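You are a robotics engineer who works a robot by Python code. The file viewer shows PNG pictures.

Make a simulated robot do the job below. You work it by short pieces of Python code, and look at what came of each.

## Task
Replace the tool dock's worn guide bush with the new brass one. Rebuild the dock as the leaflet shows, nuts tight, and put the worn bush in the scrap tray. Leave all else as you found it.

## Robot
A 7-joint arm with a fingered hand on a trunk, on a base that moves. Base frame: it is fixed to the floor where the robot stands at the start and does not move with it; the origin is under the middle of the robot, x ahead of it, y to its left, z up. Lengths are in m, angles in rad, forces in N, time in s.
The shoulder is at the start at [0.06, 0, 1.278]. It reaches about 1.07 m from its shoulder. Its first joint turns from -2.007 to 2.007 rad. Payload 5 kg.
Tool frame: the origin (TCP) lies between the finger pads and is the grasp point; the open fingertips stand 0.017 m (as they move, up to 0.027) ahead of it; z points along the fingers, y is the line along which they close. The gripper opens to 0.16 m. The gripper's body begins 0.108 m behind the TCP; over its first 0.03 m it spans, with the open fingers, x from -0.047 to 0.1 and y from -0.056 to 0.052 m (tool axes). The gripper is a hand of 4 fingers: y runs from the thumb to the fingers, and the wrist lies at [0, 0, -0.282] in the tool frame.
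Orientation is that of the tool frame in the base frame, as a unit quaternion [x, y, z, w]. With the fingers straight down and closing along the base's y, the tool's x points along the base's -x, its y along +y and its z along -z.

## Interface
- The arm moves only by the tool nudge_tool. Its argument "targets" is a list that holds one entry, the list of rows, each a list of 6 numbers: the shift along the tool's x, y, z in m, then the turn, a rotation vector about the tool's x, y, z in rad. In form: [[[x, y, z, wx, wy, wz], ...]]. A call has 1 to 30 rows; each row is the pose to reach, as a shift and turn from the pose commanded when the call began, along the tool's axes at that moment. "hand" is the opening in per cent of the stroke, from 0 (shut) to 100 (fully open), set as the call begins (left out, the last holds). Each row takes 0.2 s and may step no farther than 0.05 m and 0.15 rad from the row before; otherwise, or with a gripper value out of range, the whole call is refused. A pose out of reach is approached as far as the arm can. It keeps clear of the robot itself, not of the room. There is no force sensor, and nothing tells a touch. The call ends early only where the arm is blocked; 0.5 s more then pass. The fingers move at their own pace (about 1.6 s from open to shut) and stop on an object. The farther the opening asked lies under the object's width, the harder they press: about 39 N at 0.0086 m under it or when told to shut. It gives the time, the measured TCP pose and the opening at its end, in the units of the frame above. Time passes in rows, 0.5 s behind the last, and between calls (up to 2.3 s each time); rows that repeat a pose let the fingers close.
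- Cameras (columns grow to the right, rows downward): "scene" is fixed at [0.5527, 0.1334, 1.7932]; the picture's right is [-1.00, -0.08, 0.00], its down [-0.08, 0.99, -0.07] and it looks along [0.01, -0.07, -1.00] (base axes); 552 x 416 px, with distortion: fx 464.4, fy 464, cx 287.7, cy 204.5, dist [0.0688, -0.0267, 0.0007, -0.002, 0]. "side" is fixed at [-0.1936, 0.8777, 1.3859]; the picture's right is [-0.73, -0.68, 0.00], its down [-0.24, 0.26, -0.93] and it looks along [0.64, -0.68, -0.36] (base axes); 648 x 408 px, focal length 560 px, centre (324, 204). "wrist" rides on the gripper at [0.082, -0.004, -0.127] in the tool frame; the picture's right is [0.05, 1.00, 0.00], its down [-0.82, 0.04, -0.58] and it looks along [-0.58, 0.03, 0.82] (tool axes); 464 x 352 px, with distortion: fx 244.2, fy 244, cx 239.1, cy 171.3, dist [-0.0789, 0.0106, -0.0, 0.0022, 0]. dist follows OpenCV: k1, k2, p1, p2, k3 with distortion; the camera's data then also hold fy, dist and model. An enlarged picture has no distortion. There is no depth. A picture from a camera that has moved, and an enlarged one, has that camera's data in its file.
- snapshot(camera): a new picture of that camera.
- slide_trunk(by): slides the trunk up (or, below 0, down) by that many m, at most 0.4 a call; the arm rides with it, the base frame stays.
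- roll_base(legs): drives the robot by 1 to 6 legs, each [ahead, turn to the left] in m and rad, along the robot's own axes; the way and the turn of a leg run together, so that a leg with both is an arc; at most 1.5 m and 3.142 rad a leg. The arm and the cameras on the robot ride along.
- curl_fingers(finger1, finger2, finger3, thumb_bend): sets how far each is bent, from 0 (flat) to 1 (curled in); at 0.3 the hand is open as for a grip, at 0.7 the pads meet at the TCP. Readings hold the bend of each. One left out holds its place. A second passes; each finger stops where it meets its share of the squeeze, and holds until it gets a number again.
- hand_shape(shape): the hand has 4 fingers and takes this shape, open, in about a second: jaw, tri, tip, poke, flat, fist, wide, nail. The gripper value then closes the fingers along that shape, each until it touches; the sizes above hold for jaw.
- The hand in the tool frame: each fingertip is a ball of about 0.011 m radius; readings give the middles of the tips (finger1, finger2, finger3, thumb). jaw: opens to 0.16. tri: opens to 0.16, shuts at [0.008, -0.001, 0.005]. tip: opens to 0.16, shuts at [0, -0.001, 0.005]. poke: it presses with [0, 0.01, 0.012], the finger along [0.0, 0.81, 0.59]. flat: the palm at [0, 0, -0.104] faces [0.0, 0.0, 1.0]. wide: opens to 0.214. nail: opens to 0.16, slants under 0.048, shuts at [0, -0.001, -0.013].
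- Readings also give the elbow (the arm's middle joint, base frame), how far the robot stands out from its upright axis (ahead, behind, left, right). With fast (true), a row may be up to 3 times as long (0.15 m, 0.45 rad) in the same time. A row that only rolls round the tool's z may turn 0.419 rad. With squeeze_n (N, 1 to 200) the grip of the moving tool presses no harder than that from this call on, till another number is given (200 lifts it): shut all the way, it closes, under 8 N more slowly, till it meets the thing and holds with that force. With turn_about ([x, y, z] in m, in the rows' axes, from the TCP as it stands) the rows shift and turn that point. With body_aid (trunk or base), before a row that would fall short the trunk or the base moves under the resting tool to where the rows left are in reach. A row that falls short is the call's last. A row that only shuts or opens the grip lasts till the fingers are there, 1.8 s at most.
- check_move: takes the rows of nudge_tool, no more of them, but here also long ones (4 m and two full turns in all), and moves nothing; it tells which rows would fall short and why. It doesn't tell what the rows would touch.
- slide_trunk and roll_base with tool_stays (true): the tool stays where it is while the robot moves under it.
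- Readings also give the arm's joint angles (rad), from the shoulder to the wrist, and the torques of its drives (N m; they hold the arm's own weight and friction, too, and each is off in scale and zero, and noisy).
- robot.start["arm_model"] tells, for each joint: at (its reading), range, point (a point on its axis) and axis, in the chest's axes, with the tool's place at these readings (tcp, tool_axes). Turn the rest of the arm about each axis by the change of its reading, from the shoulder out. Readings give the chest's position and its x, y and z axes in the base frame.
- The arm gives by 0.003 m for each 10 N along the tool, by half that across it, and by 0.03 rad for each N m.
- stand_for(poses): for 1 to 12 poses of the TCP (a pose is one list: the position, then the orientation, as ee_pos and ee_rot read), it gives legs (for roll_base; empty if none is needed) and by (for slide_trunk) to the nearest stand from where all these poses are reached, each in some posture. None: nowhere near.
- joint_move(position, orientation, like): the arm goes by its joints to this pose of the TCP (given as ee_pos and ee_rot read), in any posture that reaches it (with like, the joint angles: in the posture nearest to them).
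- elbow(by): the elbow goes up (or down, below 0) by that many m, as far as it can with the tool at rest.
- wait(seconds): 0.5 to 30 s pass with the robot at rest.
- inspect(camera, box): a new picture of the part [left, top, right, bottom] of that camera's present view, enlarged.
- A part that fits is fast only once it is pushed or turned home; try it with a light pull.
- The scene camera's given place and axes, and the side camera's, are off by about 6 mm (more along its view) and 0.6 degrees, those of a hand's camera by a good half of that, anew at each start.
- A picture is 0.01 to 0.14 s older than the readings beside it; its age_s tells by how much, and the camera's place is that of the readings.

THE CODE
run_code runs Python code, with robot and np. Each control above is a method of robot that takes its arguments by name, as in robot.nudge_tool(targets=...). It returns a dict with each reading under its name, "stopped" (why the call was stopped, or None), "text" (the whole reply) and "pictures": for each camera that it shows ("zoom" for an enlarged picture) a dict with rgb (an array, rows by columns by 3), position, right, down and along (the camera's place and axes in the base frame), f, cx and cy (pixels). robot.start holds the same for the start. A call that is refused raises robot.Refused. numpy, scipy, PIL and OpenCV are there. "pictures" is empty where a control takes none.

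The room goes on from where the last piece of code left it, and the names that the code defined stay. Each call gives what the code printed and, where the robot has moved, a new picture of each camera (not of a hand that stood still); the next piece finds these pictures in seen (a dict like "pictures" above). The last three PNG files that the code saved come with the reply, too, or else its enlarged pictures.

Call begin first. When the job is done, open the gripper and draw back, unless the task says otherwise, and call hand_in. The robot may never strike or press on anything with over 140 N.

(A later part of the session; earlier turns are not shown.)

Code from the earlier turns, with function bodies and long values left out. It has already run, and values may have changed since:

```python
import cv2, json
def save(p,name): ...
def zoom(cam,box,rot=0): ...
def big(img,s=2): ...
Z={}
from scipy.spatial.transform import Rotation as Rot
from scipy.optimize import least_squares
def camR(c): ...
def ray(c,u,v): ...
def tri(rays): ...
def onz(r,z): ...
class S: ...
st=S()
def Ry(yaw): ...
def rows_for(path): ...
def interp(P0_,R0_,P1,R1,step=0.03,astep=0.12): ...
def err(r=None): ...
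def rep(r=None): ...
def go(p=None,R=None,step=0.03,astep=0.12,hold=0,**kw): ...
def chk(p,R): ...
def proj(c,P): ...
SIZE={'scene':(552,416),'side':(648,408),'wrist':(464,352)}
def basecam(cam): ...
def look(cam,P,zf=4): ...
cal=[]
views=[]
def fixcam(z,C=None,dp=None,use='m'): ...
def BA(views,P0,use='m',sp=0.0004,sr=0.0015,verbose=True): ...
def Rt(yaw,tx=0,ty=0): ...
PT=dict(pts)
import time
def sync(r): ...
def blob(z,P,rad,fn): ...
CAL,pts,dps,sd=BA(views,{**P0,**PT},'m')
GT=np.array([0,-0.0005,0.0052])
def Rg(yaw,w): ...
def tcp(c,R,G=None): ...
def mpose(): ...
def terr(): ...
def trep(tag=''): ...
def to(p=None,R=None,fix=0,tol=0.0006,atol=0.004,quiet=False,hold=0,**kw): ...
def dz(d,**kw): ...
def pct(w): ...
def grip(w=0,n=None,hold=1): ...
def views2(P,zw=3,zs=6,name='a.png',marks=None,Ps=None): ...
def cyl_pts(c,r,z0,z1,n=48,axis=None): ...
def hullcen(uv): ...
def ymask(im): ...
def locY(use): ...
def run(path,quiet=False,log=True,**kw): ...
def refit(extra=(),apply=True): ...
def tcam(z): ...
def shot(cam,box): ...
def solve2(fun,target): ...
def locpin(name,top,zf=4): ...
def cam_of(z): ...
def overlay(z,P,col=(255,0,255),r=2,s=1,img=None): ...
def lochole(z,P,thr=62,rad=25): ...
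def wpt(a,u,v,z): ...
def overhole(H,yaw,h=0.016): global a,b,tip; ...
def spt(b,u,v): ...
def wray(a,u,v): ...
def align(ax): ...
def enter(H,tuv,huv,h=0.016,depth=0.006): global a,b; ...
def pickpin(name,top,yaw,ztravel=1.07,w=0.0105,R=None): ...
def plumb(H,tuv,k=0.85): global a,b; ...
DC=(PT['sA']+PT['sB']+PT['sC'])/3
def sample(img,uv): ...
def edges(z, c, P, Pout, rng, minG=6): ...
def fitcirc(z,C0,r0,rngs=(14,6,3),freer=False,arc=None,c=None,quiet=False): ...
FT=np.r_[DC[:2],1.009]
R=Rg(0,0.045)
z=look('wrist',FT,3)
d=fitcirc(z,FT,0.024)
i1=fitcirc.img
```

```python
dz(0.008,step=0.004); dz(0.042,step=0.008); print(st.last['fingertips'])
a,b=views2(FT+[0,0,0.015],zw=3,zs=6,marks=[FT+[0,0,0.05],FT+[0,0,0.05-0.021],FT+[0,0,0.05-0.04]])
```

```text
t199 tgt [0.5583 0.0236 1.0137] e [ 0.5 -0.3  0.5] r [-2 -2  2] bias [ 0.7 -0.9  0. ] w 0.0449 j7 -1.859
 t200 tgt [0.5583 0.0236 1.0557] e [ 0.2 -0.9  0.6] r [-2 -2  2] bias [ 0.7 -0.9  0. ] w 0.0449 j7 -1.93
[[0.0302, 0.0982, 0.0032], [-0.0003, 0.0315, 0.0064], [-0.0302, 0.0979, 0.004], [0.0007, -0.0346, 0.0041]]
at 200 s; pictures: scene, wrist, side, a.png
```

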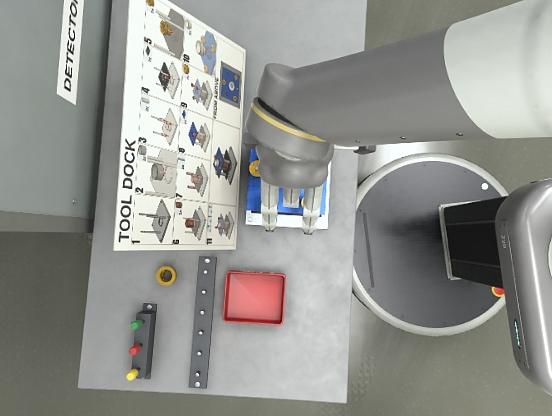

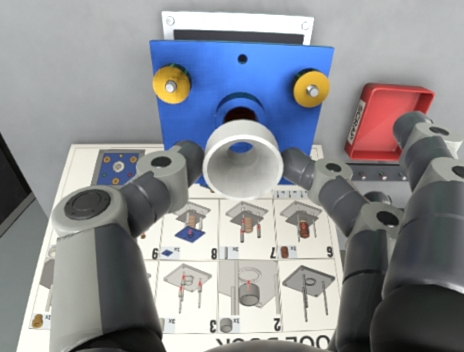

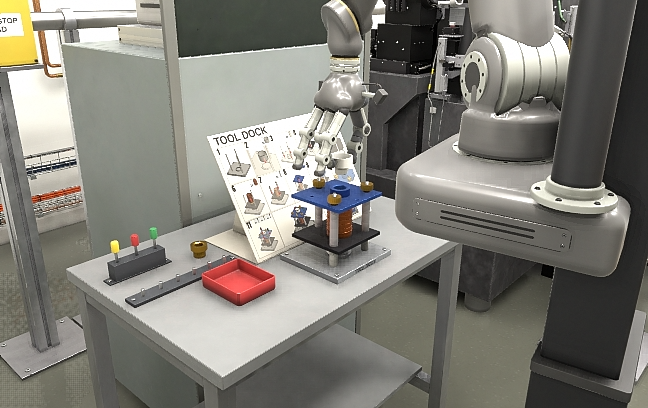

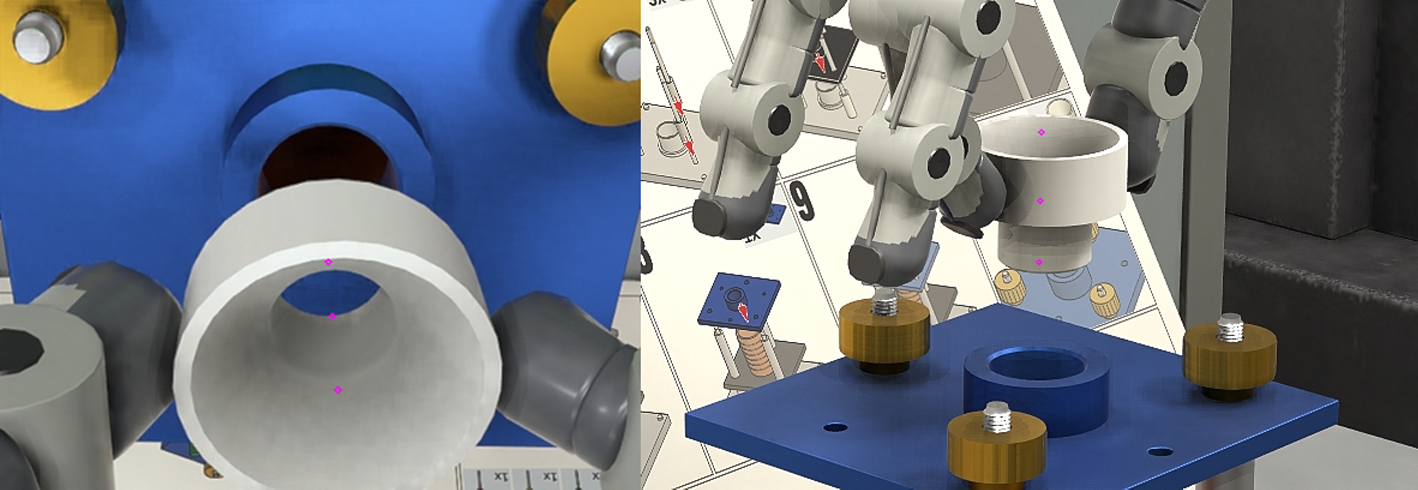

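```python
ZT=0.820
FUN=np.array([0.63,0.39]); st.bP[:]=0
dz(0.03,quiet=True); to(tcp(np.r_[FUN,1.08],st.tR),quiet=True); to(tcp(np.r_[FUN,ZT+0.027+0.03],st.tR),quiet=True); dz(-0.026,step=0.008)
a,b=views2(np.r_[FUN,ZT+0.02],zw=3,zs=6,marks=[np.r_[FUN,ZT+h] for h in(0,0.004,0.0415)])
```

```text
t208 tgt [0.63   0.3903 0.8562] e [-0.6  0.4 -0.3] r [ 2 -2  4] bias [0. 0. 0.] w 0.0449 j7 -0.906
at 208 s; pictures: scene, wrist, side, a.png
```

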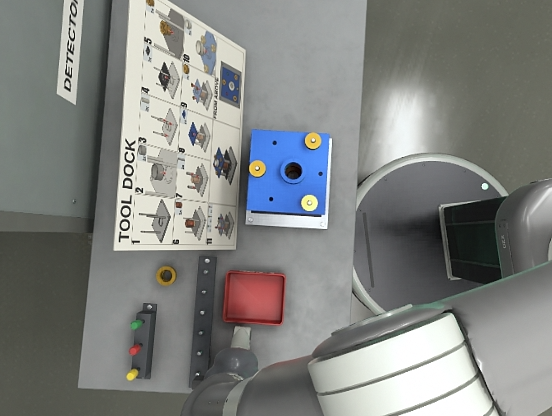

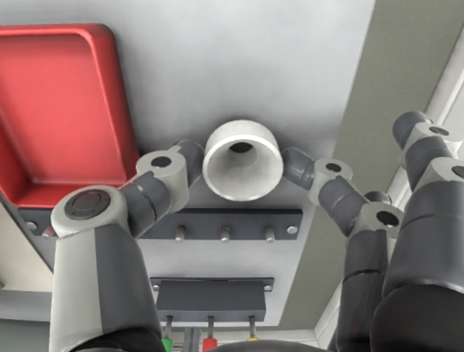

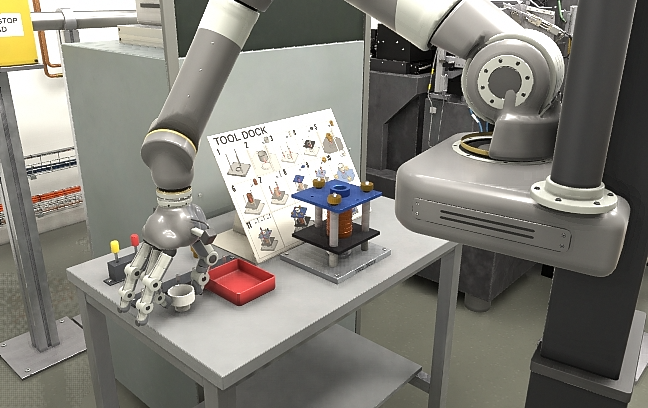

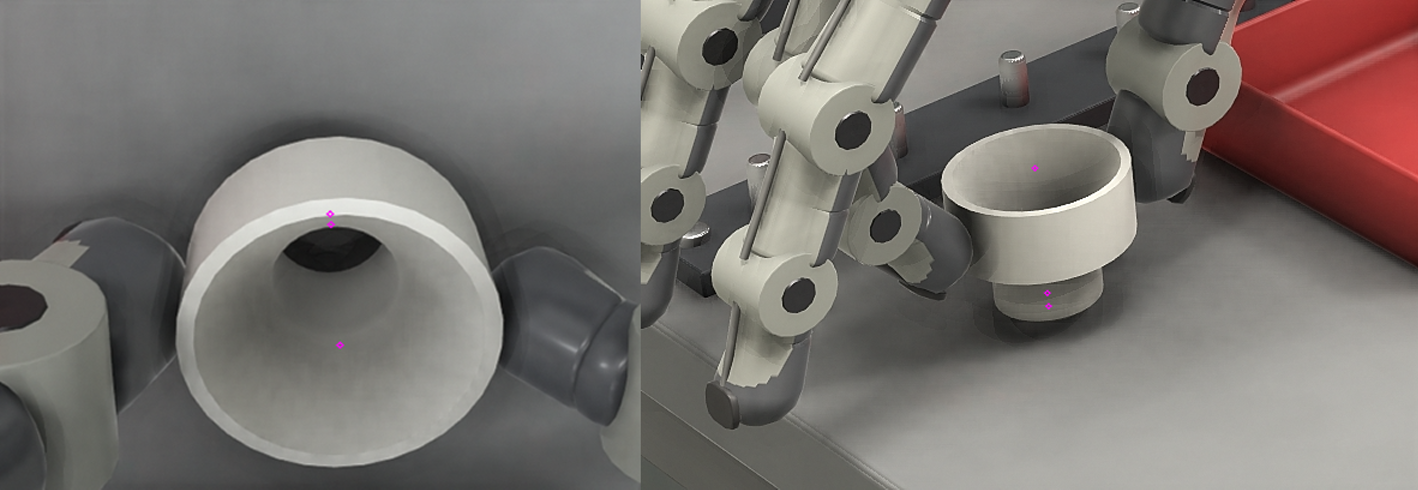

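```python
def boxfor(cam,P,zf=6):
    W,H=SIZE[cam]; u,v=proj(basecam(cam),P)[0]; w,h=W/zf,H/zf
    l=np.clip(u-w/2,0,W-w); t=np.clip(v-h/2,0,H-h); return [l,t,l+w,t+h]
def tmatch(im0,im1,uv,hw,hh,rng=40):
    u,v=int(uv[0]),int(uv[1]); T=im0[max(0,v-hh):v+hh,max(0,u-hw):u+hw]; t0,l0=max(0,v-hh),max(0,u-hw)
    t,l=max(0,t0-rng),max(0,l0-rng); Sx=im1[t:v+hh+rng,l:u+hw+rng]
    m=cv2.matchTemplate(Sx,T,cv2.TM_CCOEFF_NORMED); j,i=np.unravel_index(m.argmax(),m.shape)
    sub=lambda a,b,c:0.5*(a-c)/(a-2*b+c)
    di=sub(*m[j,i-1:i+2]) if 0<i<m.shape[1]-1 else 0; dj=sub(*m[j-1:j+2,i]) if 0<j<m.shape[0]-1 else 0
    return np.array([l+i+di-l0,t+j+dj-t0]),m.max()
def touchdown(P,hw,hh,maxd=0.008,step=0.001,lag=0.0008):
    box=boxfor('side',P); z0=shot('side',box); c=fixcam(z0); uv=proj(c,P)[0]; g=(proj(c,P-[0,0,0.001])[0]-uv)
    done=0
    while done<maxd-1e-9:
        dz(-step,quiet=True); done+=step; z=shot('side',box); s,q=tmatch(z0['rgb'],z['rgb'],uv,hw,hh)
        mv=s@g/(g@g); print('down %.1f object %.2f q %.2f ez %.1f'%(done*1000,mv,q,terr()[0][2]*1000))
        if done*1000-mv>lag*1000: return True
    return False
print(touchdown(np.r_[FUN,ZT+0.03],55,45,lag=0.001)); trep()
save(look('side',np.r_[FUN,ZT+0.02],6),'a.png')
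```

```text
down 1.0 object 0.30 q 0.99 ez 0.1
down 2.0 object 1.73 q 0.99 ez -0.0
down 3.0 object 2.33 q 0.98 ez 0.7
down 4.0 object 3.54 q 0.99 ez -0.2
down 5.0 object 3.73 q 0.98 ez 0.4
True
 t210 tgt [0.63   0.3903 0.8512] e [0.1 0.4 0.4] r [ 2 -2  4] bias [0. 0. 0.] w 0.0449 j7 -0.902
at 210 s; pictures: scene, wrist, side, a.png
```

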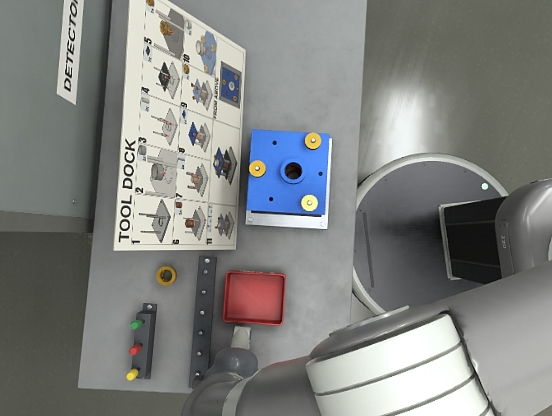

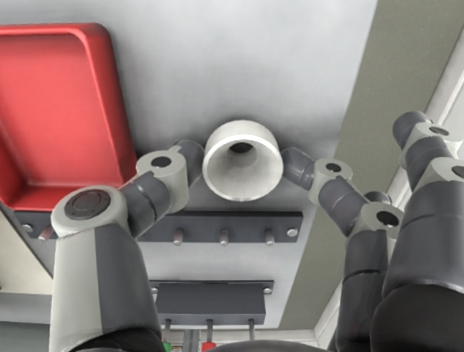

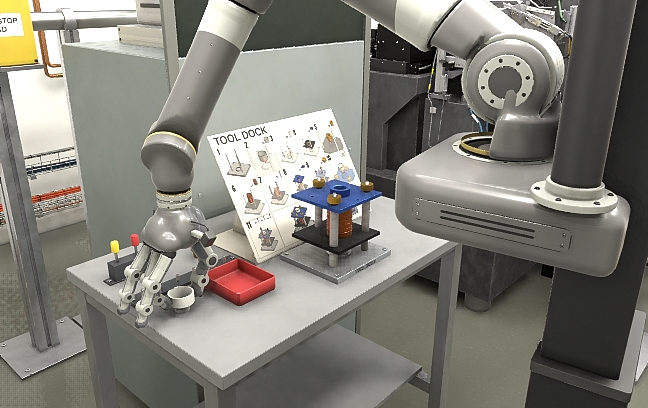

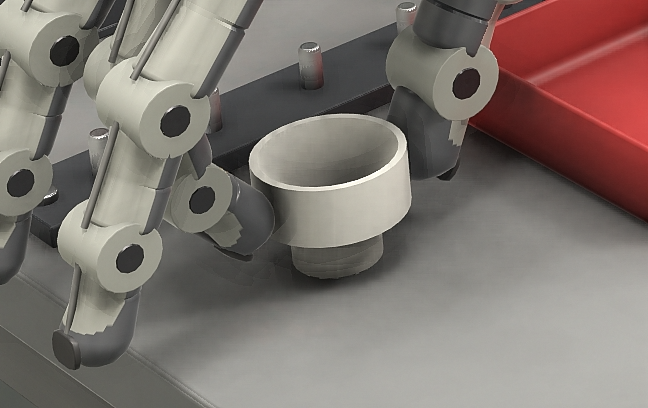

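```python
grip(0.060); dz(0.05,step=0.012,quiet=True); dz(0.10,quiet=True)
calc=[fixcam(z,CAL,dps[[i for i,(v,_) in enumerate(views) if v is z][0]]) for z in cal]
def fit3(C0,r0,idx):
    C0=np.array(C0,float); rays=[]; rs=[]
    for i in idx:
        d=fitcirc(cal[i],C0,r0,rngs=(6,3),freer=True,c=calc[i],quiet=True)
        if fitcirc.inl>0.6:
            q=C0+np.r_[d,0]; o=calc[i]['position']; rays.append((o,(q-o)/np.linalg.norm(q-o))); rs.append(fitcirc.r)
    p,e=tri(rays); print(p,'r',np.round(np.mean(rs)*1000,2),np.array(e)); return p
for s in('sA','sB','sC'): print(s,PT[s]); PT['n'+s[1]]=fit3(np.r_[PT[s][:2],0.991],0.0142,range(12))
fit3(FT,0.024,range(12))
for k,a_,b_ in [('leafTL',(113.5,250),(207,135.5)),('leafBL',(236,250),(258,264))]:
    rs=[]
    for cam,(u,v) in(('scene',a_),('side',b_)):
        c=fixcam(dict(cam=cam,f=1,cx=0,cy=0)); c={**basecam(cam),**{k_:c[k_] for k_ in('position','right','down','along')}}; rs.append(ray(c,u+.5,v+.5))
    print(k,tri(rs))
save(look('side',np.r_[FUN,ZT+0.02],6),'a.png')
```

```text
grip t212 tgt [0.63   0.3903 0.8512] e [-0.9  1.7  0.4] r [ 2 -2  4] bias [0. 0. 0.] w 0.0596 j7 -0.902
  tips [-0.0007, 0.0404, 0.0054] [-0.0001, -0.0416, 0.0033]
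sA [0.62   0.0241 0.9966]
[0.62   0.0242 0.9927] r 14.14 [0.3  0.16 0.04 0.06 0.24 0.47 0.18 0.22 0.69 0.19 0.56 0.13]
sB [ 0.5282 -0.0311  0.9974]
[ 0.5281 -0.0312  0.9929] r 14.18 [0.16 0.13 0.04 0.26 0.33 0.16 0.19 0.23 0.45 0.05 0.18 0.37]
sC [0.5266 0.0766 0.9971]
[0.5265 0.0766 0.9931] r 14.18 [0.32 0.25 0.26 0.05 0.31 0.09 0.19 0.34 0.27 0.46 0.18]
[0.5582 0.0232 1.0112] r 24.01 [0.26 0.1  0.1  0.11 0.26 0.19 0.22 0.23 0.65 0.16 0.4  0.26]
leafTL (array([0.8139, 0.176 , 1.0855]), [np.float64(0.45), np.float64(0.45)])
leafBL (array([0.6626, 0.1733, 0.8226]), [np.float64(0.9), np.float64(0.9)])
at 214 s; pictures: scene, wrist, side, a.png
```

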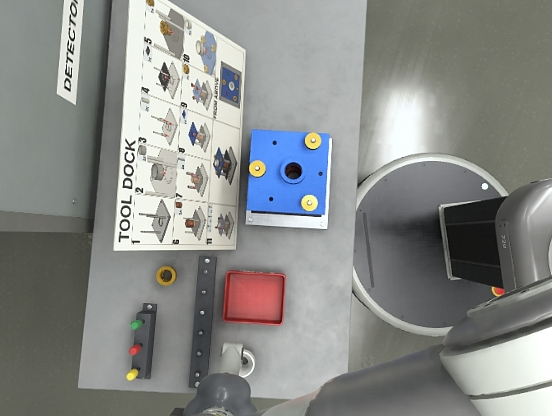

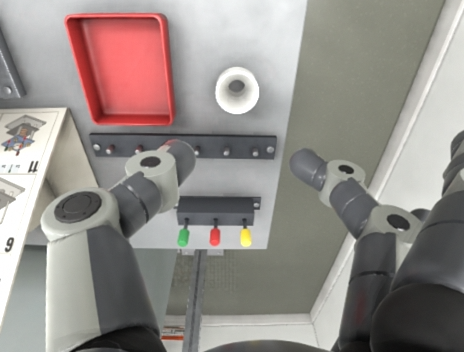

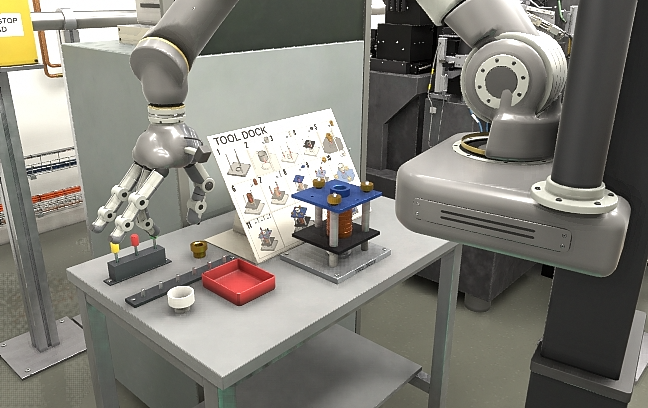

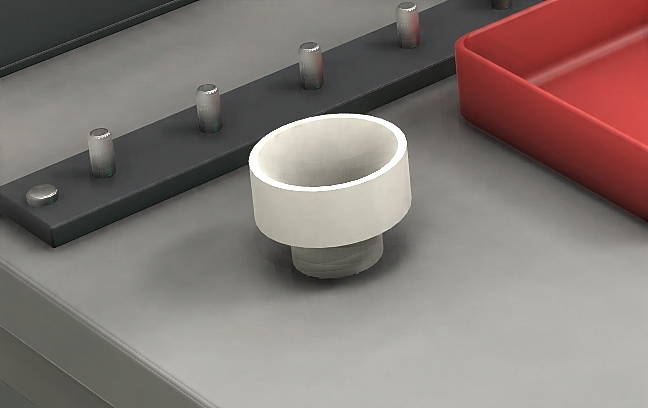

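```python
ZB=0.975; ZN=0.9929; RN=0.0142
OPEN_N=0.037
def atnut(n,yaw,ztop=None,zg=0.0034,pre=0.02):
    ztop=ZN if ztop is None else ztop
    T=np.r_[PT['n'+n][:2],ztop]; R=Rg(yaw,0.025)
    to(tcp(T+[0,0,pre],R),R,quiet=True)
    z=look('wrist',T,4); d=fitcirc(z,T,RN,freer=True); st.bP[:2]+=d; i1=fitcirc.img
    assert np.abs(d).max()<0.004 and fitcirc.inl>0.5
    to(tcp(T-[0,0,zg],R),step=0.008,quiet=True)
    z=look('wrist',T,4); d=fitcirc(z,T,RN,rngs=(8,3))
    if fitcirc.inl>0.5 and np.abs(d).max()>0.0004: st.bP[:2]+=d; to(quiet=True)
    return np.hstack([i1,fitcirc.img])
to([0.55,0.25,1.07],Rg(-1.3,0.025),hand=pct(OPEN_N),quiet=True); to(np.r_[PT['nC'][:2],1.06],quiet=True)
im=atnut('C',-1.3)
grip(0,40,hold=2); print(st.last['bend'],st.last['joint torques'])
save(np.hstack([im,look('wrist',PT['nC'],4)['rgb']]),'a.png')
save(shot('side',[285,165,393,233]),'b.png')
```

```text
circle [0.5267 0.0764] off [ 0.16 -0.2 ] r 13.99 inl 90 / 90
circle [0.5261 0.0763] off [-0.36 -0.29] r 14.20 inl 88 / 90
grip t223 tgt [0.5267 0.0767 0.9947] e [-0.6  0.3 -1. ] r [ 4 -1  7] bias [ 0.2 -0.2  0. ] w 0.0223 j7 -0.595
  tips [-0.0006, 0.0172, 0.0049] [0.0005, -0.0234, 0.0026]
[0.23, 0.67, 0.23, 0.63] [-0.48, -18.48, -0.68, -5.63, -0.12, 0.05, 0.09]
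at 223 s; pictures: scene, wrist, side, a.png, b.png
```

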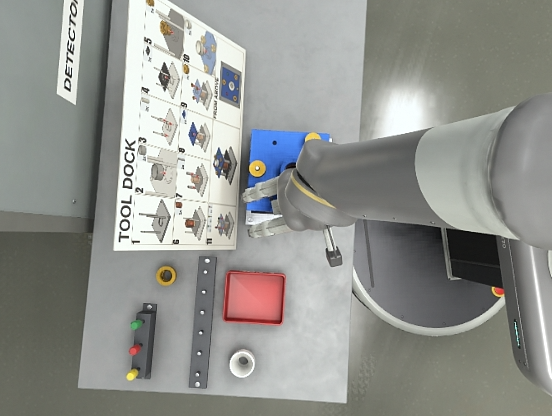

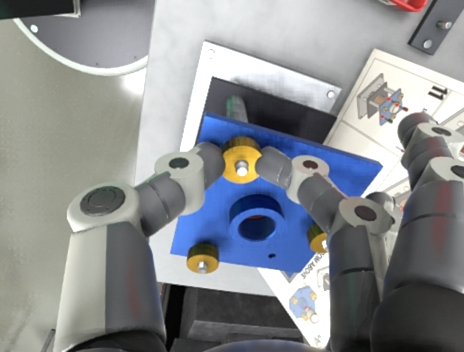

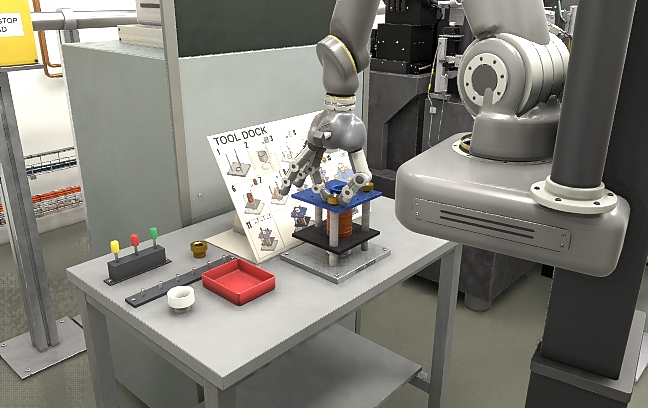

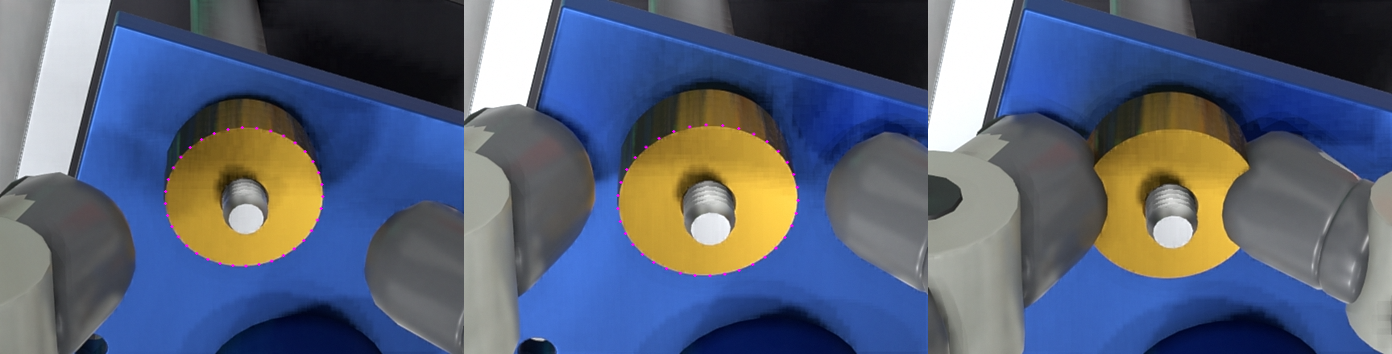

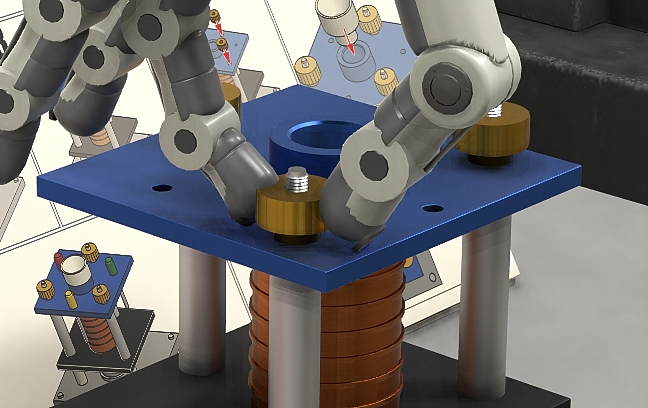

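```python
def turn(dyaw,dzz=0,astep=0.14,hold=0,**kw):
    c=st.tP+st.tR.apply(GT); n=max(1,int(np.ceil(abs(dyaw)/astep))); path=[]
    for i in range(1,n+1):
        R=Rot.from_euler('z',dyaw*i/n)*st.tR; p=tcp(c+[0,0,dzz*i/n],R); path.append((p+st.bP,st.bR*R))
    st.tP,st.tR=p,R
    run(path+[path[-1]]*hold,quiet=True,log=False,**kw)
def tq(): 
    e,a=terr(); r=st.last; print('yaw %.2f'%yawof(),'rz %.0f'%(a[2]*1000),'tq7',r['joint torques'][6],'e',np.round(e*1000,1),'w',r['width'],'tipx',r['fingertips'][1][0],r['fingertips'][3][0],'b',r['bend'],'j7',r['joint angles'][6])
def yawof():
    v=st.tR.apply([-1,0,0]); return np.arctan2(v[1],v[0])
ims=[look('wrist',PT['nC'],6)['rgb']]
for i in range(8):
    turn(0.05); tq()
    if i in(3,7): ims.append(look('wrist',PT['nC'],6)['rgb'])
save(np.hstack(ims),'a.png')
```

```text
yaw -1.25 rz 0 tq7 0.04 e [-0.7  0.4 -1. ] w 0.0222 tipx -0.0006 0.0005 b [0.26, 0.67, 0.23, 0.63] j7 -0.632
yaw -1.20 rz -4 tq7 0.01 e [-0.7  0.4 -1. ] w 0.0222 tipx -0.0006 0.0005 b [0.26, 0.67, 0.23, 0.63] j7 -0.67
yaw -1.15 rz -3 tq7 -0.09 e [-0.8  0.5 -1. ] w 0.0222 tipx -0.0006 0.0005 b [0.26, 0.67, 0.23, 0.63] j7 -0.714
yaw -1.10 rz -1 tq7 -0.07 e [-0.8  0.5 -1. ] w 0.0222 tipx -0.0006 0.0005 b [0.26, 0.67, 0.23, 0.63] j7 -0.759
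yaw -1.05 rz -4 tq7 -0.16 e [ 0.4  1.4 -1.1] w 0.0222 tipx -0.0006 0.0005 b [0.26, 0.67, 0.23, 0.63] j7 -0.799
yaw -1.00 rz -2 tq7 -0.04 e [ 0.3  1.2 -1. ] w 0.0222 tipx -0.0006 0.0005 b [0.26, 0.67, 0.23, 0.63] j7 -0.834
yaw -0.95 rz -1 tq7 -0.08 e [ 0.3  1.4 -1.1] w 0.0222 tipx -0.0006 0.0005 b [0.26, 0.67, 0.23, 0.63] j7 -0.878
yaw -0.90 rz -5 tq7 -0.04 e [ 0.3  1.4 -1. ] w 0.0222 tipx -0.0006 0.0005 b [0.26, 0.67, 0.23, 0.63] j7 -0.916
at 227 s; pictures: scene, wrist, side, a.png
```

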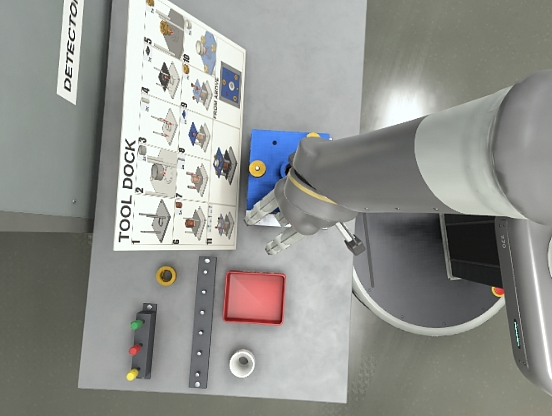

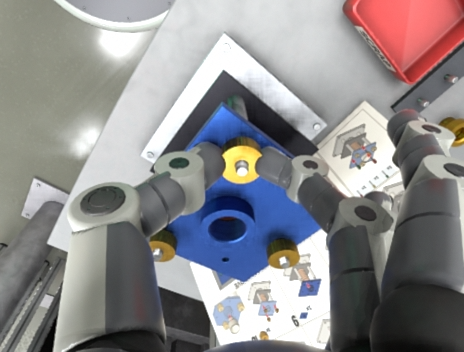

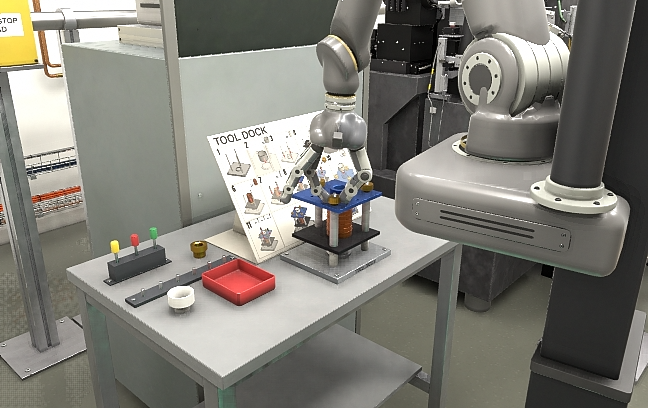

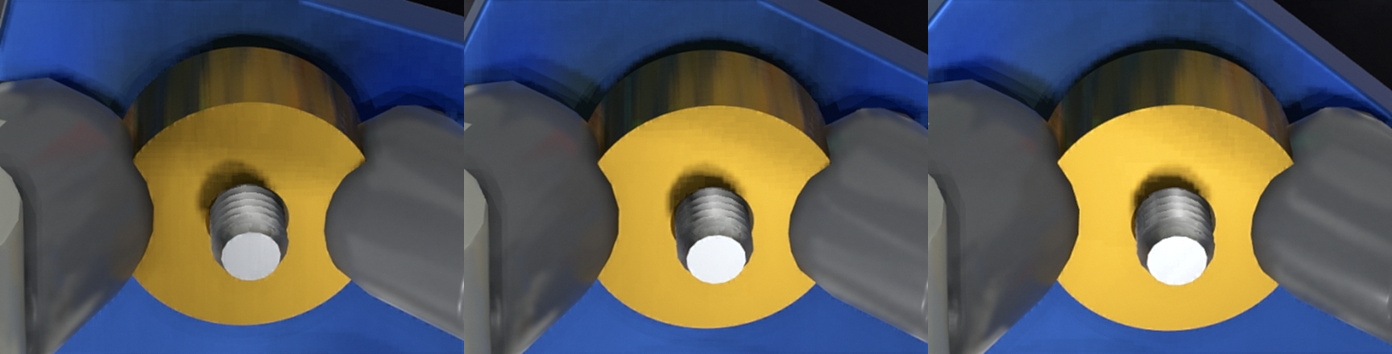

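```python
SBOX=[285,165,393,233]
NUV={'A':(203,116),'B':(491,135),'C':(297,214)}
def rise(n,z=None):
    z=z or shot('side',SBOX); c=fixcam(Z['side0']); P=PT['n'+n]; g=proj(c,P+[0,0,0.001])[0]-proj(c,P)[0]
    ym=lambda im:np.clip((im[...,0].astype(np.float32)-im[...,2])/(im.sum(2)+30.)*4,0,1).astype(np.float32)
    s,q=tmatch(ym(Z['side0']['rgb']),ym(z['rgb']),NUV[n],46,30,rng=60); rise.z=z
    return s@g/(g@g),q,s
turn(0.9,0.0004); tq(); turn(1.0,0.0004); tq()
grip(OPEN_N); dz(0.025,quiet=True); turn(-2.3)
for n in 'ABC': print(n,rise(n))
save(rise.z,'a.png')
```

```text
yaw 0.00 rz 6 tq7 -0.03 e [0.7 1.  0.3] w 0.0221 tipx -0.0006 0.0005 b [0.26, 0.67, 0.23, 0.63] j7 -1.66
yaw 1.00 rz -1 tq7 -0.05 e [-1.   0.3 -0.5] w 0.0221 tipx -0.0006 0.0005 b [0.26, 0.67, 0.23, 0.63] j7 -2.449
grip t232 tgt [0.5263 0.0768 0.9955] e [-0.2  1.3 -1.1] r [ 1 -1 -6] bias [ 0.2 -0.2  0. ] w 0.0373 j7 -2.443
  tips [-0.0003, 0.0292, 0.0055] [0.0007, -0.0304, 0.0042]
A (np.float64(-23.43752235120917), np.float32(0.7453252), array([-3.5, 60. ]))
B (np.float64(0.011626267763410303), np.float32(0.91754365), array([-0.0039, -0.0304]))
C (np.float64(0.3448387004515858), np.float32(0.9864199), array([-0.0474, -0.9465]))
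at 237 s; pictures: scene, wrist, side, a.png
```

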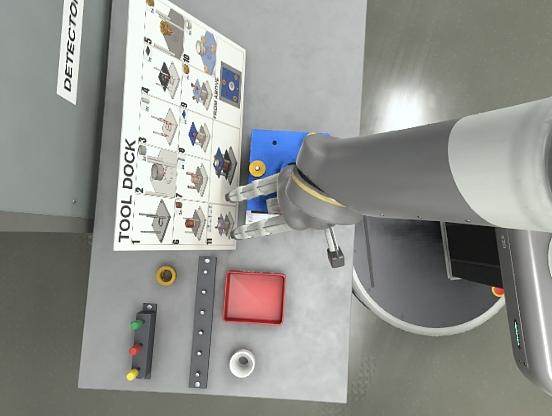

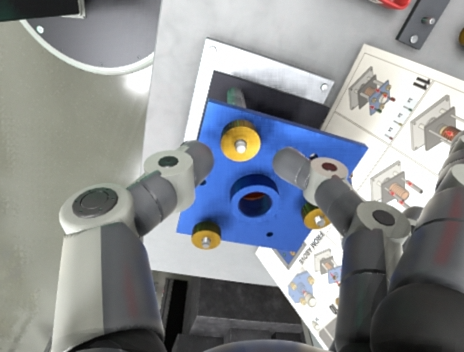

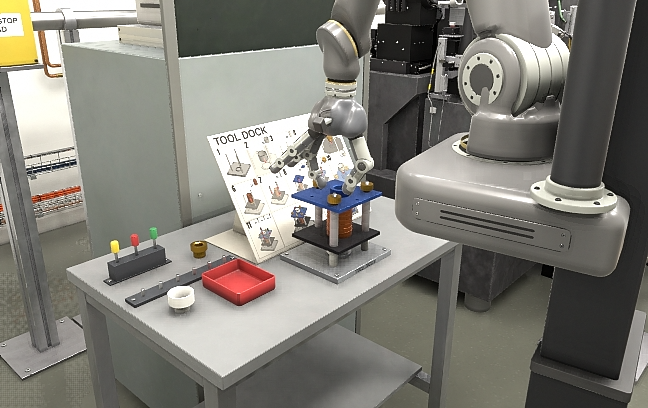

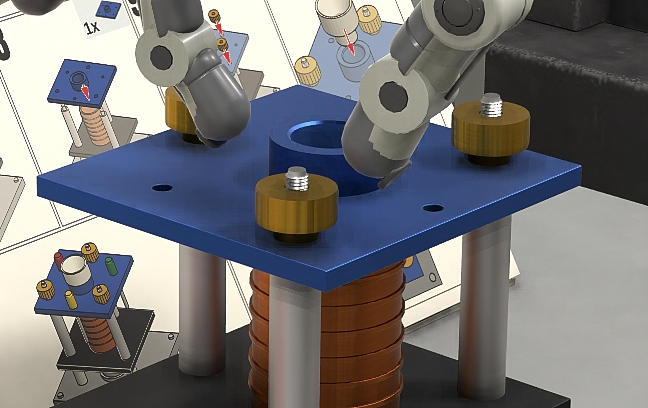

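```python
def stroke(n,y0,y1,h,dh,lift=0.022,n_sq=40,zg=0.0034):
    # starts and ends lifted at yaw y0; h: nut's rise so far
    T=np.r_[PT['n'+n][:2],ZN+h]; R=Rg(y0,0.025)
    to(tcp(T-[0,0,zg],R),R,step=0.012,quiet=True)
    go(hand=0,squeeze_n=n_sq,hold=1,quiet=True,log=False); w=st.last['width']
    turn(y1-y0,dh); e,a=terr(); t7=st.last['joint torques'][6]; w2=st.last['width']
    go(hand=pct(OPEN_N),quiet=True,log=False); dz(lift,quiet=True); turn(y0-y1)
    return 'w %.4f %.4f e %s rz %.0f tq %.2f'%(w,w2,np.round(e*1000,1),a[2]*1000,t7)
h=0.00035
for i in range(4):
    t0=time.time(); s=stroke('C',-1.3,1.0,h,0.00045); r,q,_=rise('C'); h=r/1000; print(s,'rise %.2f q %.2f'%(r,q),'real %.0f s'%(time.time()-t0),st.last['time'])
save(rise.z,'a.png')
```

```text
w 0.0226 0.0222 e [-1.2  1.5 -1.6] rz -3 tq -0.03 rise 0.79 q 0.99 real 35 s 249.9
w 0.0219 0.0215 e [0.7 0.7 0.6] rz 2 tq 0.04 rise 1.26 q 0.99 real 29 s 263.6
w 0.0228 0.0229 e [ 0.2  1.  -0.4] rz 6 tq -0.08 rise 1.75 q 0.99 real 22 s 277.1
w 0.0233 0.0232 e [ 1.4  1.  -1.8] rz 6 tq -0.03 rise 2.19 q 0.99 real 18 s 289.5
at 290 s; pictures: scene, wrist, side, a.png
```

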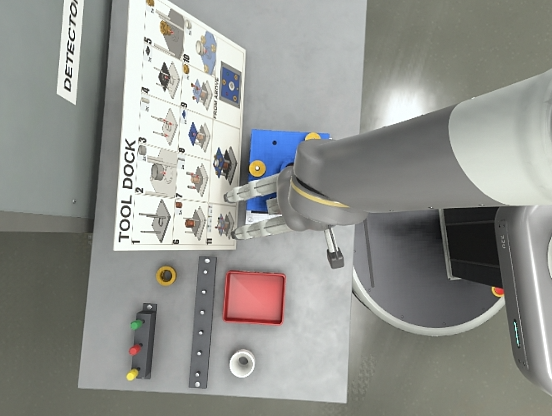

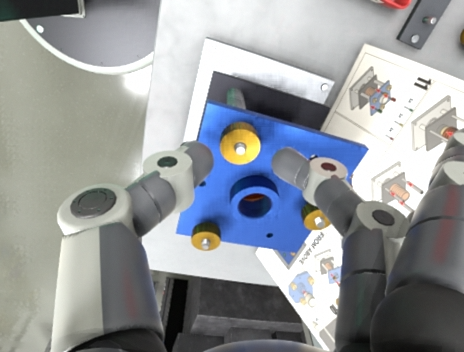

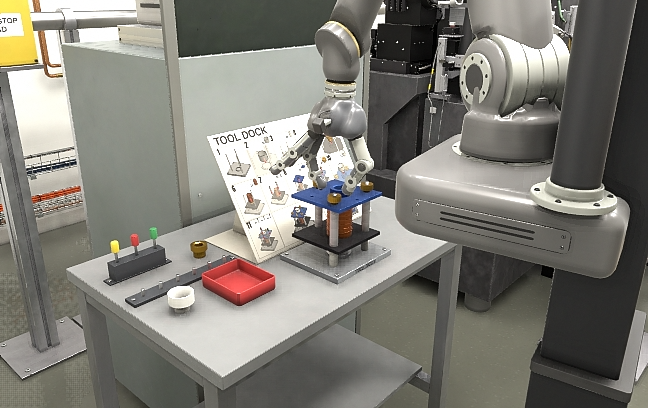

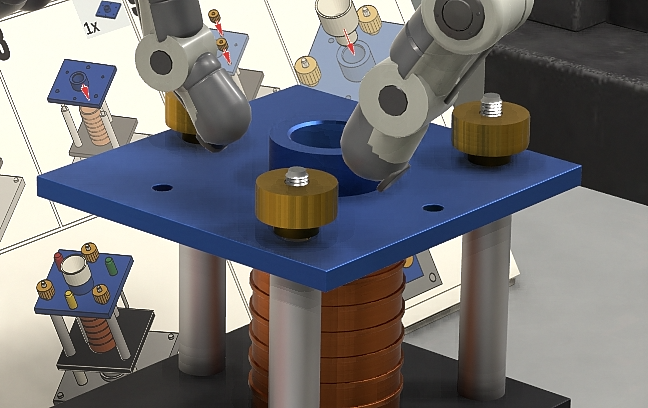

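```python
def unscrew(n,y0,y1,h,N,**kw):
    exp=abs(y1-y0)/2/np.pi*0.00125
    for i in range(N):
        t0=time.time(); s=stroke(n,y0,y1,h,exp,**kw); r,q,_=rise(n); print(s,'rise %.2f q %.2f'%(r,q),'real %.0f s'%(time.time()-t0))
        d=r/1000-h
        if q<0.8 or abs(d-exp)>0.0012: print('odd measurement'); return h+exp
        h=r/1000
        if d<0.4*exp: print('stalled'); break
    return h
h=unscrew('C',-1.3,1.1,h,10); save(rise.z,'a.png')
```

```text
w 0.0220 0.0219 e [-0.6  0.7 -0.1] rz -1 tq -0.01 rise 2.69 q 0.99 real 24 s
w 0.0221 0.0221 e [ 0.  -1.6 -0.7] rz 4 tq -0.04 rise 3.21 q 0.98 real 21 s
w 0.0206 0.0206 e [ 2.1 -0.5 -0.5] rz 8 tq 0.01 rise 3.63 q 0.99 real 19 s
w 0.0218 0.0218 e [ 0.9  0.8 -0.7] rz 6 tq -0.01 rise 4.15 q 0.98 real 19 s
w 0.0233 0.0231 e [ 0.5  1.7 -1.2] rz 6 tq 0.06 rise 4.60 q 0.99 real 17 s
w 0.0214 0.0214 e [0.7 0.5 1.7] rz 1 tq 0.00 rise 4.87 q 0.98 real 20 s
w 0.0206 0.0207 e [ 0.6 -0.6 -0.3] rz 6 tq 0.04 rise 4.73 q 0.98 real 19 s
stalled
at 382 s; pictures: scene, wrist, side, a.png
```

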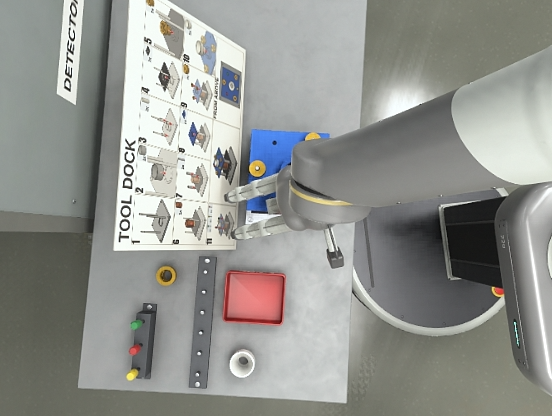

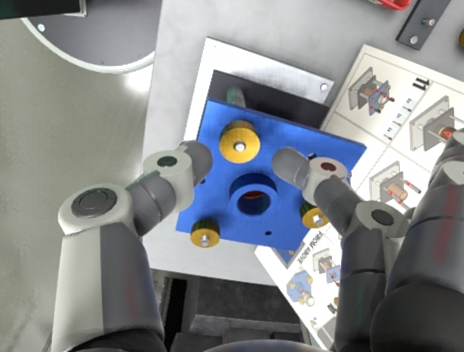

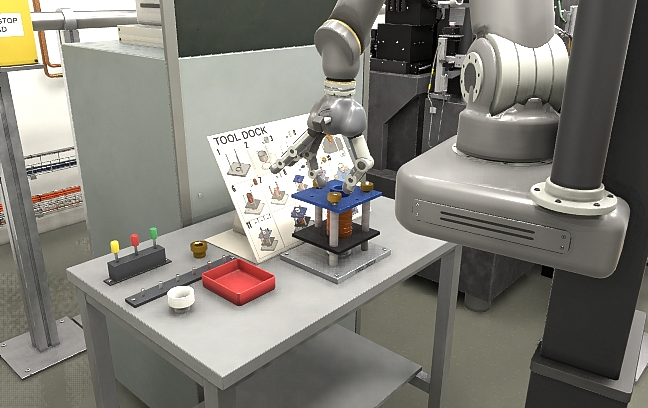

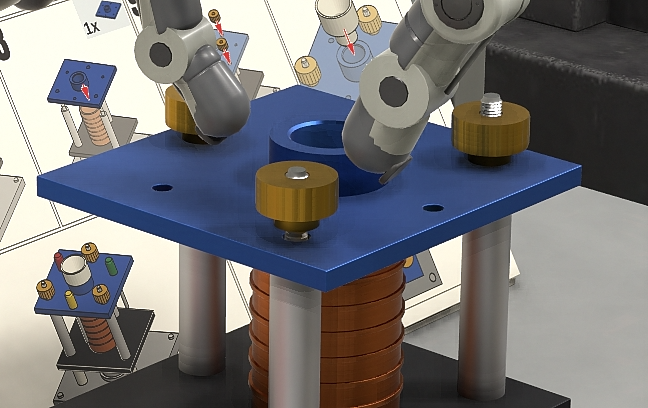

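```python
def liftnut(n,yaw,h,zg=0.004):
    im=atnut(n,yaw,ZN+h,zg=zg)
    grip(0.024,8,hold=2); r0=rise(n)[0]; z0=rise.z
    dz(0.003,step=0.0015); r1=rise(n)[0]; print('rise',r0,r1,st.last['fingertips'][1],st.last['fingertips'][3])
    save(np.hstack([z0['rgb'],rise.z['rgb']]),'a.png')
liftnut('C',-0.8,0.0048)
```

```text
circle [0.5262 0.076 ] off [-0.28 -0.58] r 14.05 inl 90 / 90
circle [0.5264 0.0771] off [-0.07  0.52] r 14.20 inl 56 / 90
grip t387 tgt [0.5267 0.0768 0.9989] e [0.5 0.1 0.2] r [-2  0 -4] bias [-0.2 -0.3  0. ] w 0.0253 j7 -0.595
  tips [0.0001, 0.0217, 0.0059] [-0.0003, -0.0237, 0.0043]
 t387 tgt [0.5267 0.0768 1.0019] e [0.8 0.4 0.8] r [ 0  0 -4] bias [-0.2 -0.3  0. ] w 0.0253 j7 -0.604
rise 4.879428881079344 7.234222984056234 [0.0001, 0.0217, 0.0059] [-0.0003, -0.0237, 0.0043]
at 387 s; pictures: scene, wrist, side, a.png
```

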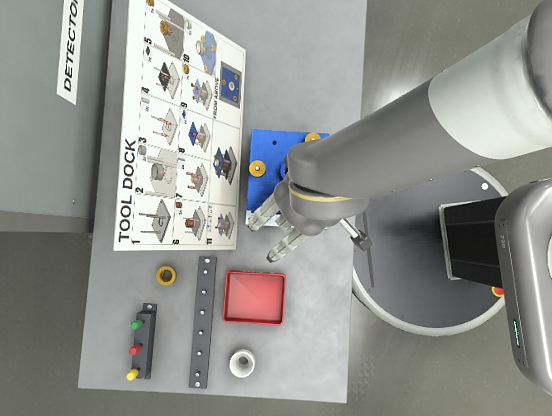

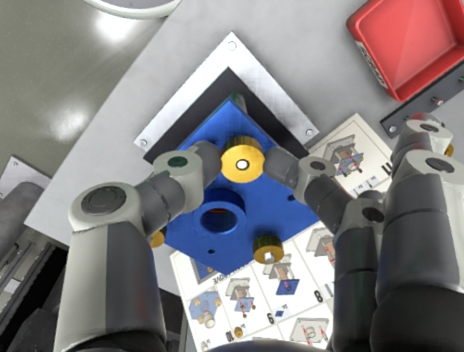

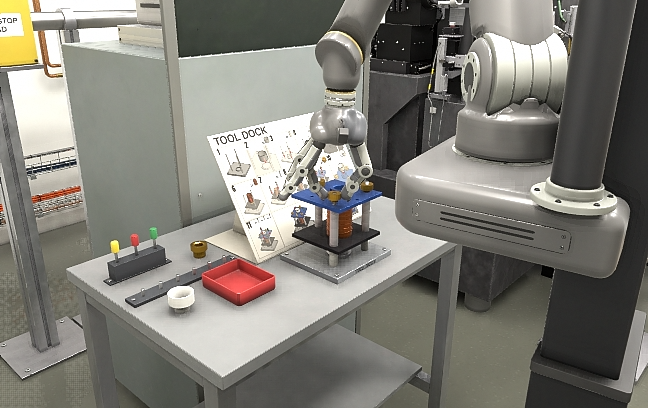

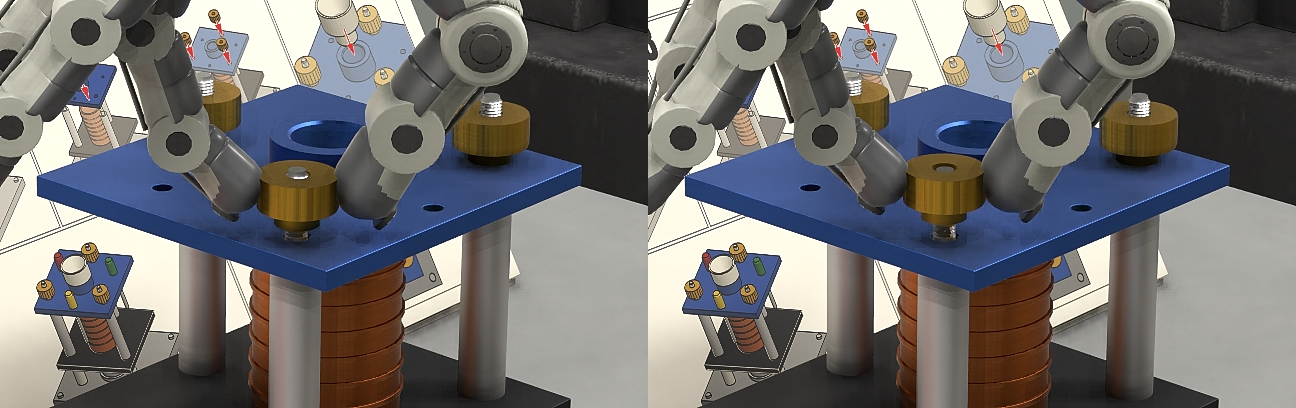

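```python
NP={'C':np.array([0.495,0.31]),'B':np.array([0.495,0.25]),'A':np.array([0.495,0.19])}
dz(0.025,step=0.004); i0=shot('side',SBOX)['rgb']; dz(0.03,quiet=True)
def carrynut(n,yaw=0.9,zg=0.004):
    global a,b
    R=Rg(yaw,0.025); st.bP[:]=0
    to(tcp(np.r_[NP[n]+[0.02,0],1.05],R),R,quiet=True); to(tcp(np.r_[NP[n],ZT+0.06],R),quiet=True); to(tcp(np.r_[NP[n],ZT+0.018-zg+0.004],R),step=0.01)
    a,b=views2(np.r_[NP[n],ZT+0.015],zw=4,zs=6,marks=[np.r_[NP[n],ZT+h] for h in(0.004,0.022)])
carrynut('C'); print(st.last['joint angles']); save(i0,'b.png')
```

```text
t389 tgt [0.5267 0.0768 1.0269] e [-0.2  0.4 -0.6] r [-1 -2 -4] bias [-0.2 -0.3  0. ] w 0.0253 j7 -0.695
 t396 tgt [0.4948 0.3102 0.8432] e [-0.2  0.6 -0.7] r [-2 -3 -2] bias [0. 0. 0.] w 0.0253 j7 -0.99
[0.241, 0.937, 0.527, 2.204, -1.445, 0.456, -0.99]
at 396 s; pictures: scene, wrist, side, a.png, b.png
```

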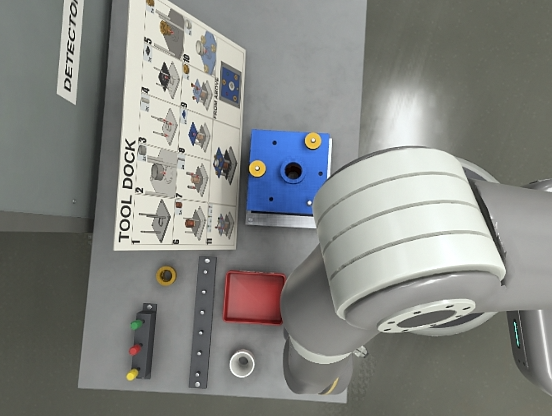

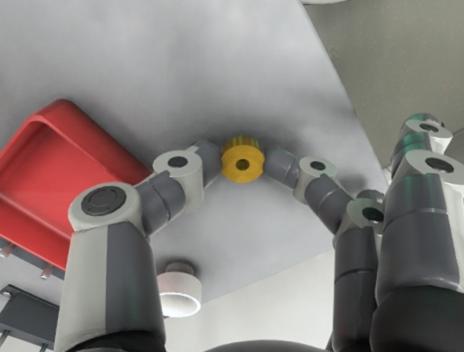

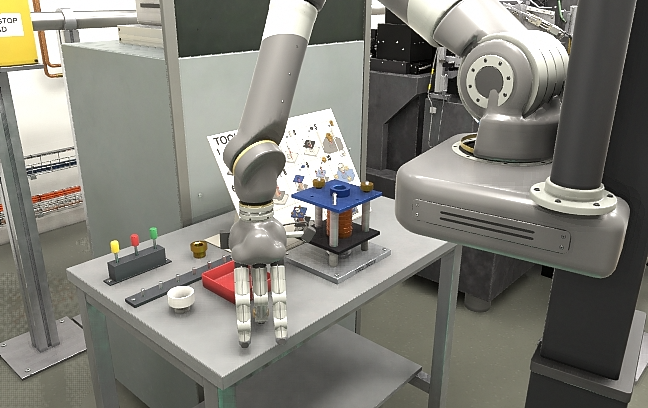

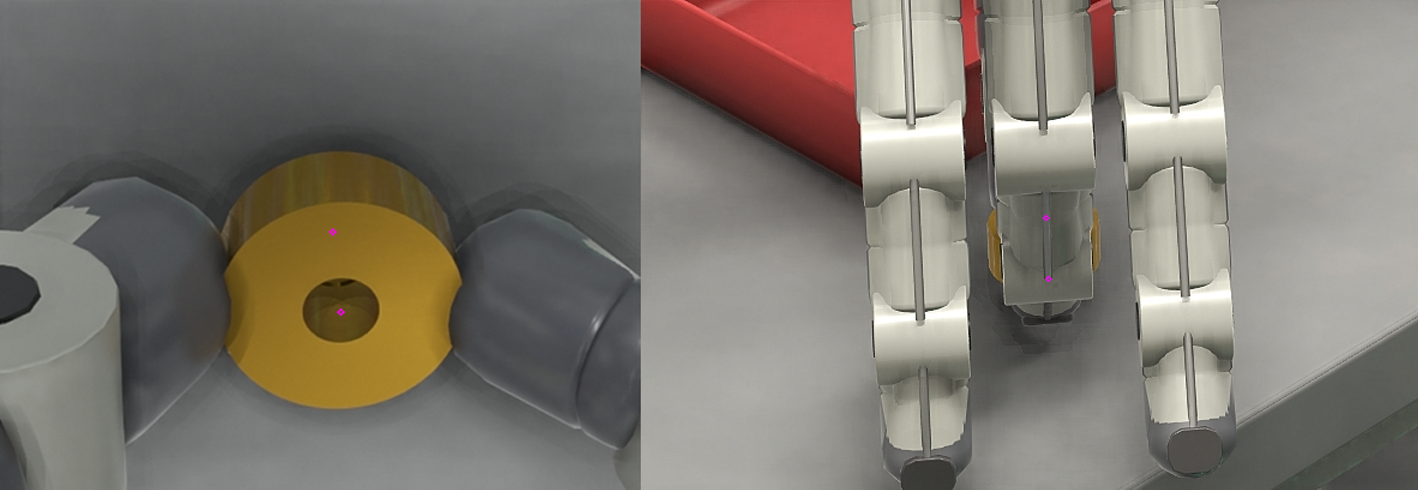

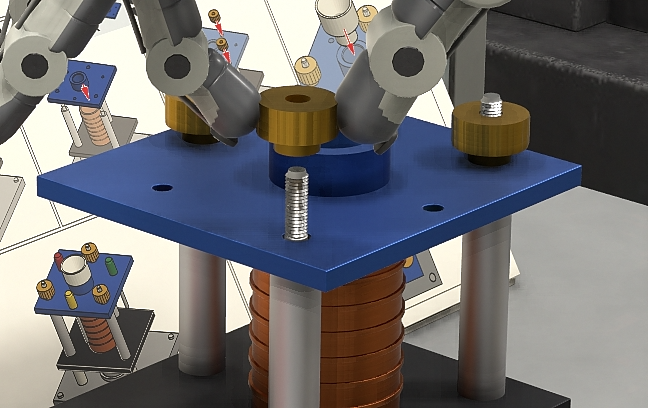

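```python
def putnut(n):
    dz(-0.004,step=0.002); grip(OPEN_N); dz(0.03,step=0.01,quiet=True)
    T=np.r_[NP[n],ZT+0.018]; z=look('wrist',T,4); fitcirc(z,T,RN,freer=True); save(fitcirc.img,'a.png')
    to(np.r_[NP[n]+[0.02,0],1.06],quiet=True)
putnut('C')
def spin(yaw0,yaw1,w=0.025):
    c=st.tP+st.tR.apply(GT); R=Rg(yaw0,w); to(tcp(c,R),R,quiet=True); turn(yaw1-yaw0)
st.bP[:]=0
to(np.r_[PT['nB'][:2],1.06],Rg(-0.5,0.025),quiet=True); spin(-0.5,-4.9); print(st.last['joint angles'],st.last['elbow']); trep()
```

```text
t397 tgt [0.4948 0.3102 0.8392] e [-0.2  0.6  0.6] r [-2 -3 -2] bias [0. 0. 0.] w 0.0253 j7 -0.979
grip t398 tgt [0.4948 0.3102 0.8392] e [-0.2  0.8  0.7] r [-2 -3 -2] bias [0. 0. 0.] w 0.0371 j7 -0.977
  tips [-0.0001, 0.0274, 0.0058] [-0.0001, -0.0323, 0.0043]
circle [0.4955 0.3107] off [0.5  0.74] r 13.97 inl 90 / 90
[0.503, 0.319, -0.091, 2.187, -0.175, 0.791, 2.697] [0.299, 0.0789, 1.6331]
 t412 tgt [ 0.5277 -0.0313  1.06  ] e [-0.1 -0.9  1.2] r [ 1 -3 -4] bias [0. 0. 0.] w 0.0371 j7 2.697
at 412 s; pictures: scene, wrist, side, a.png
```

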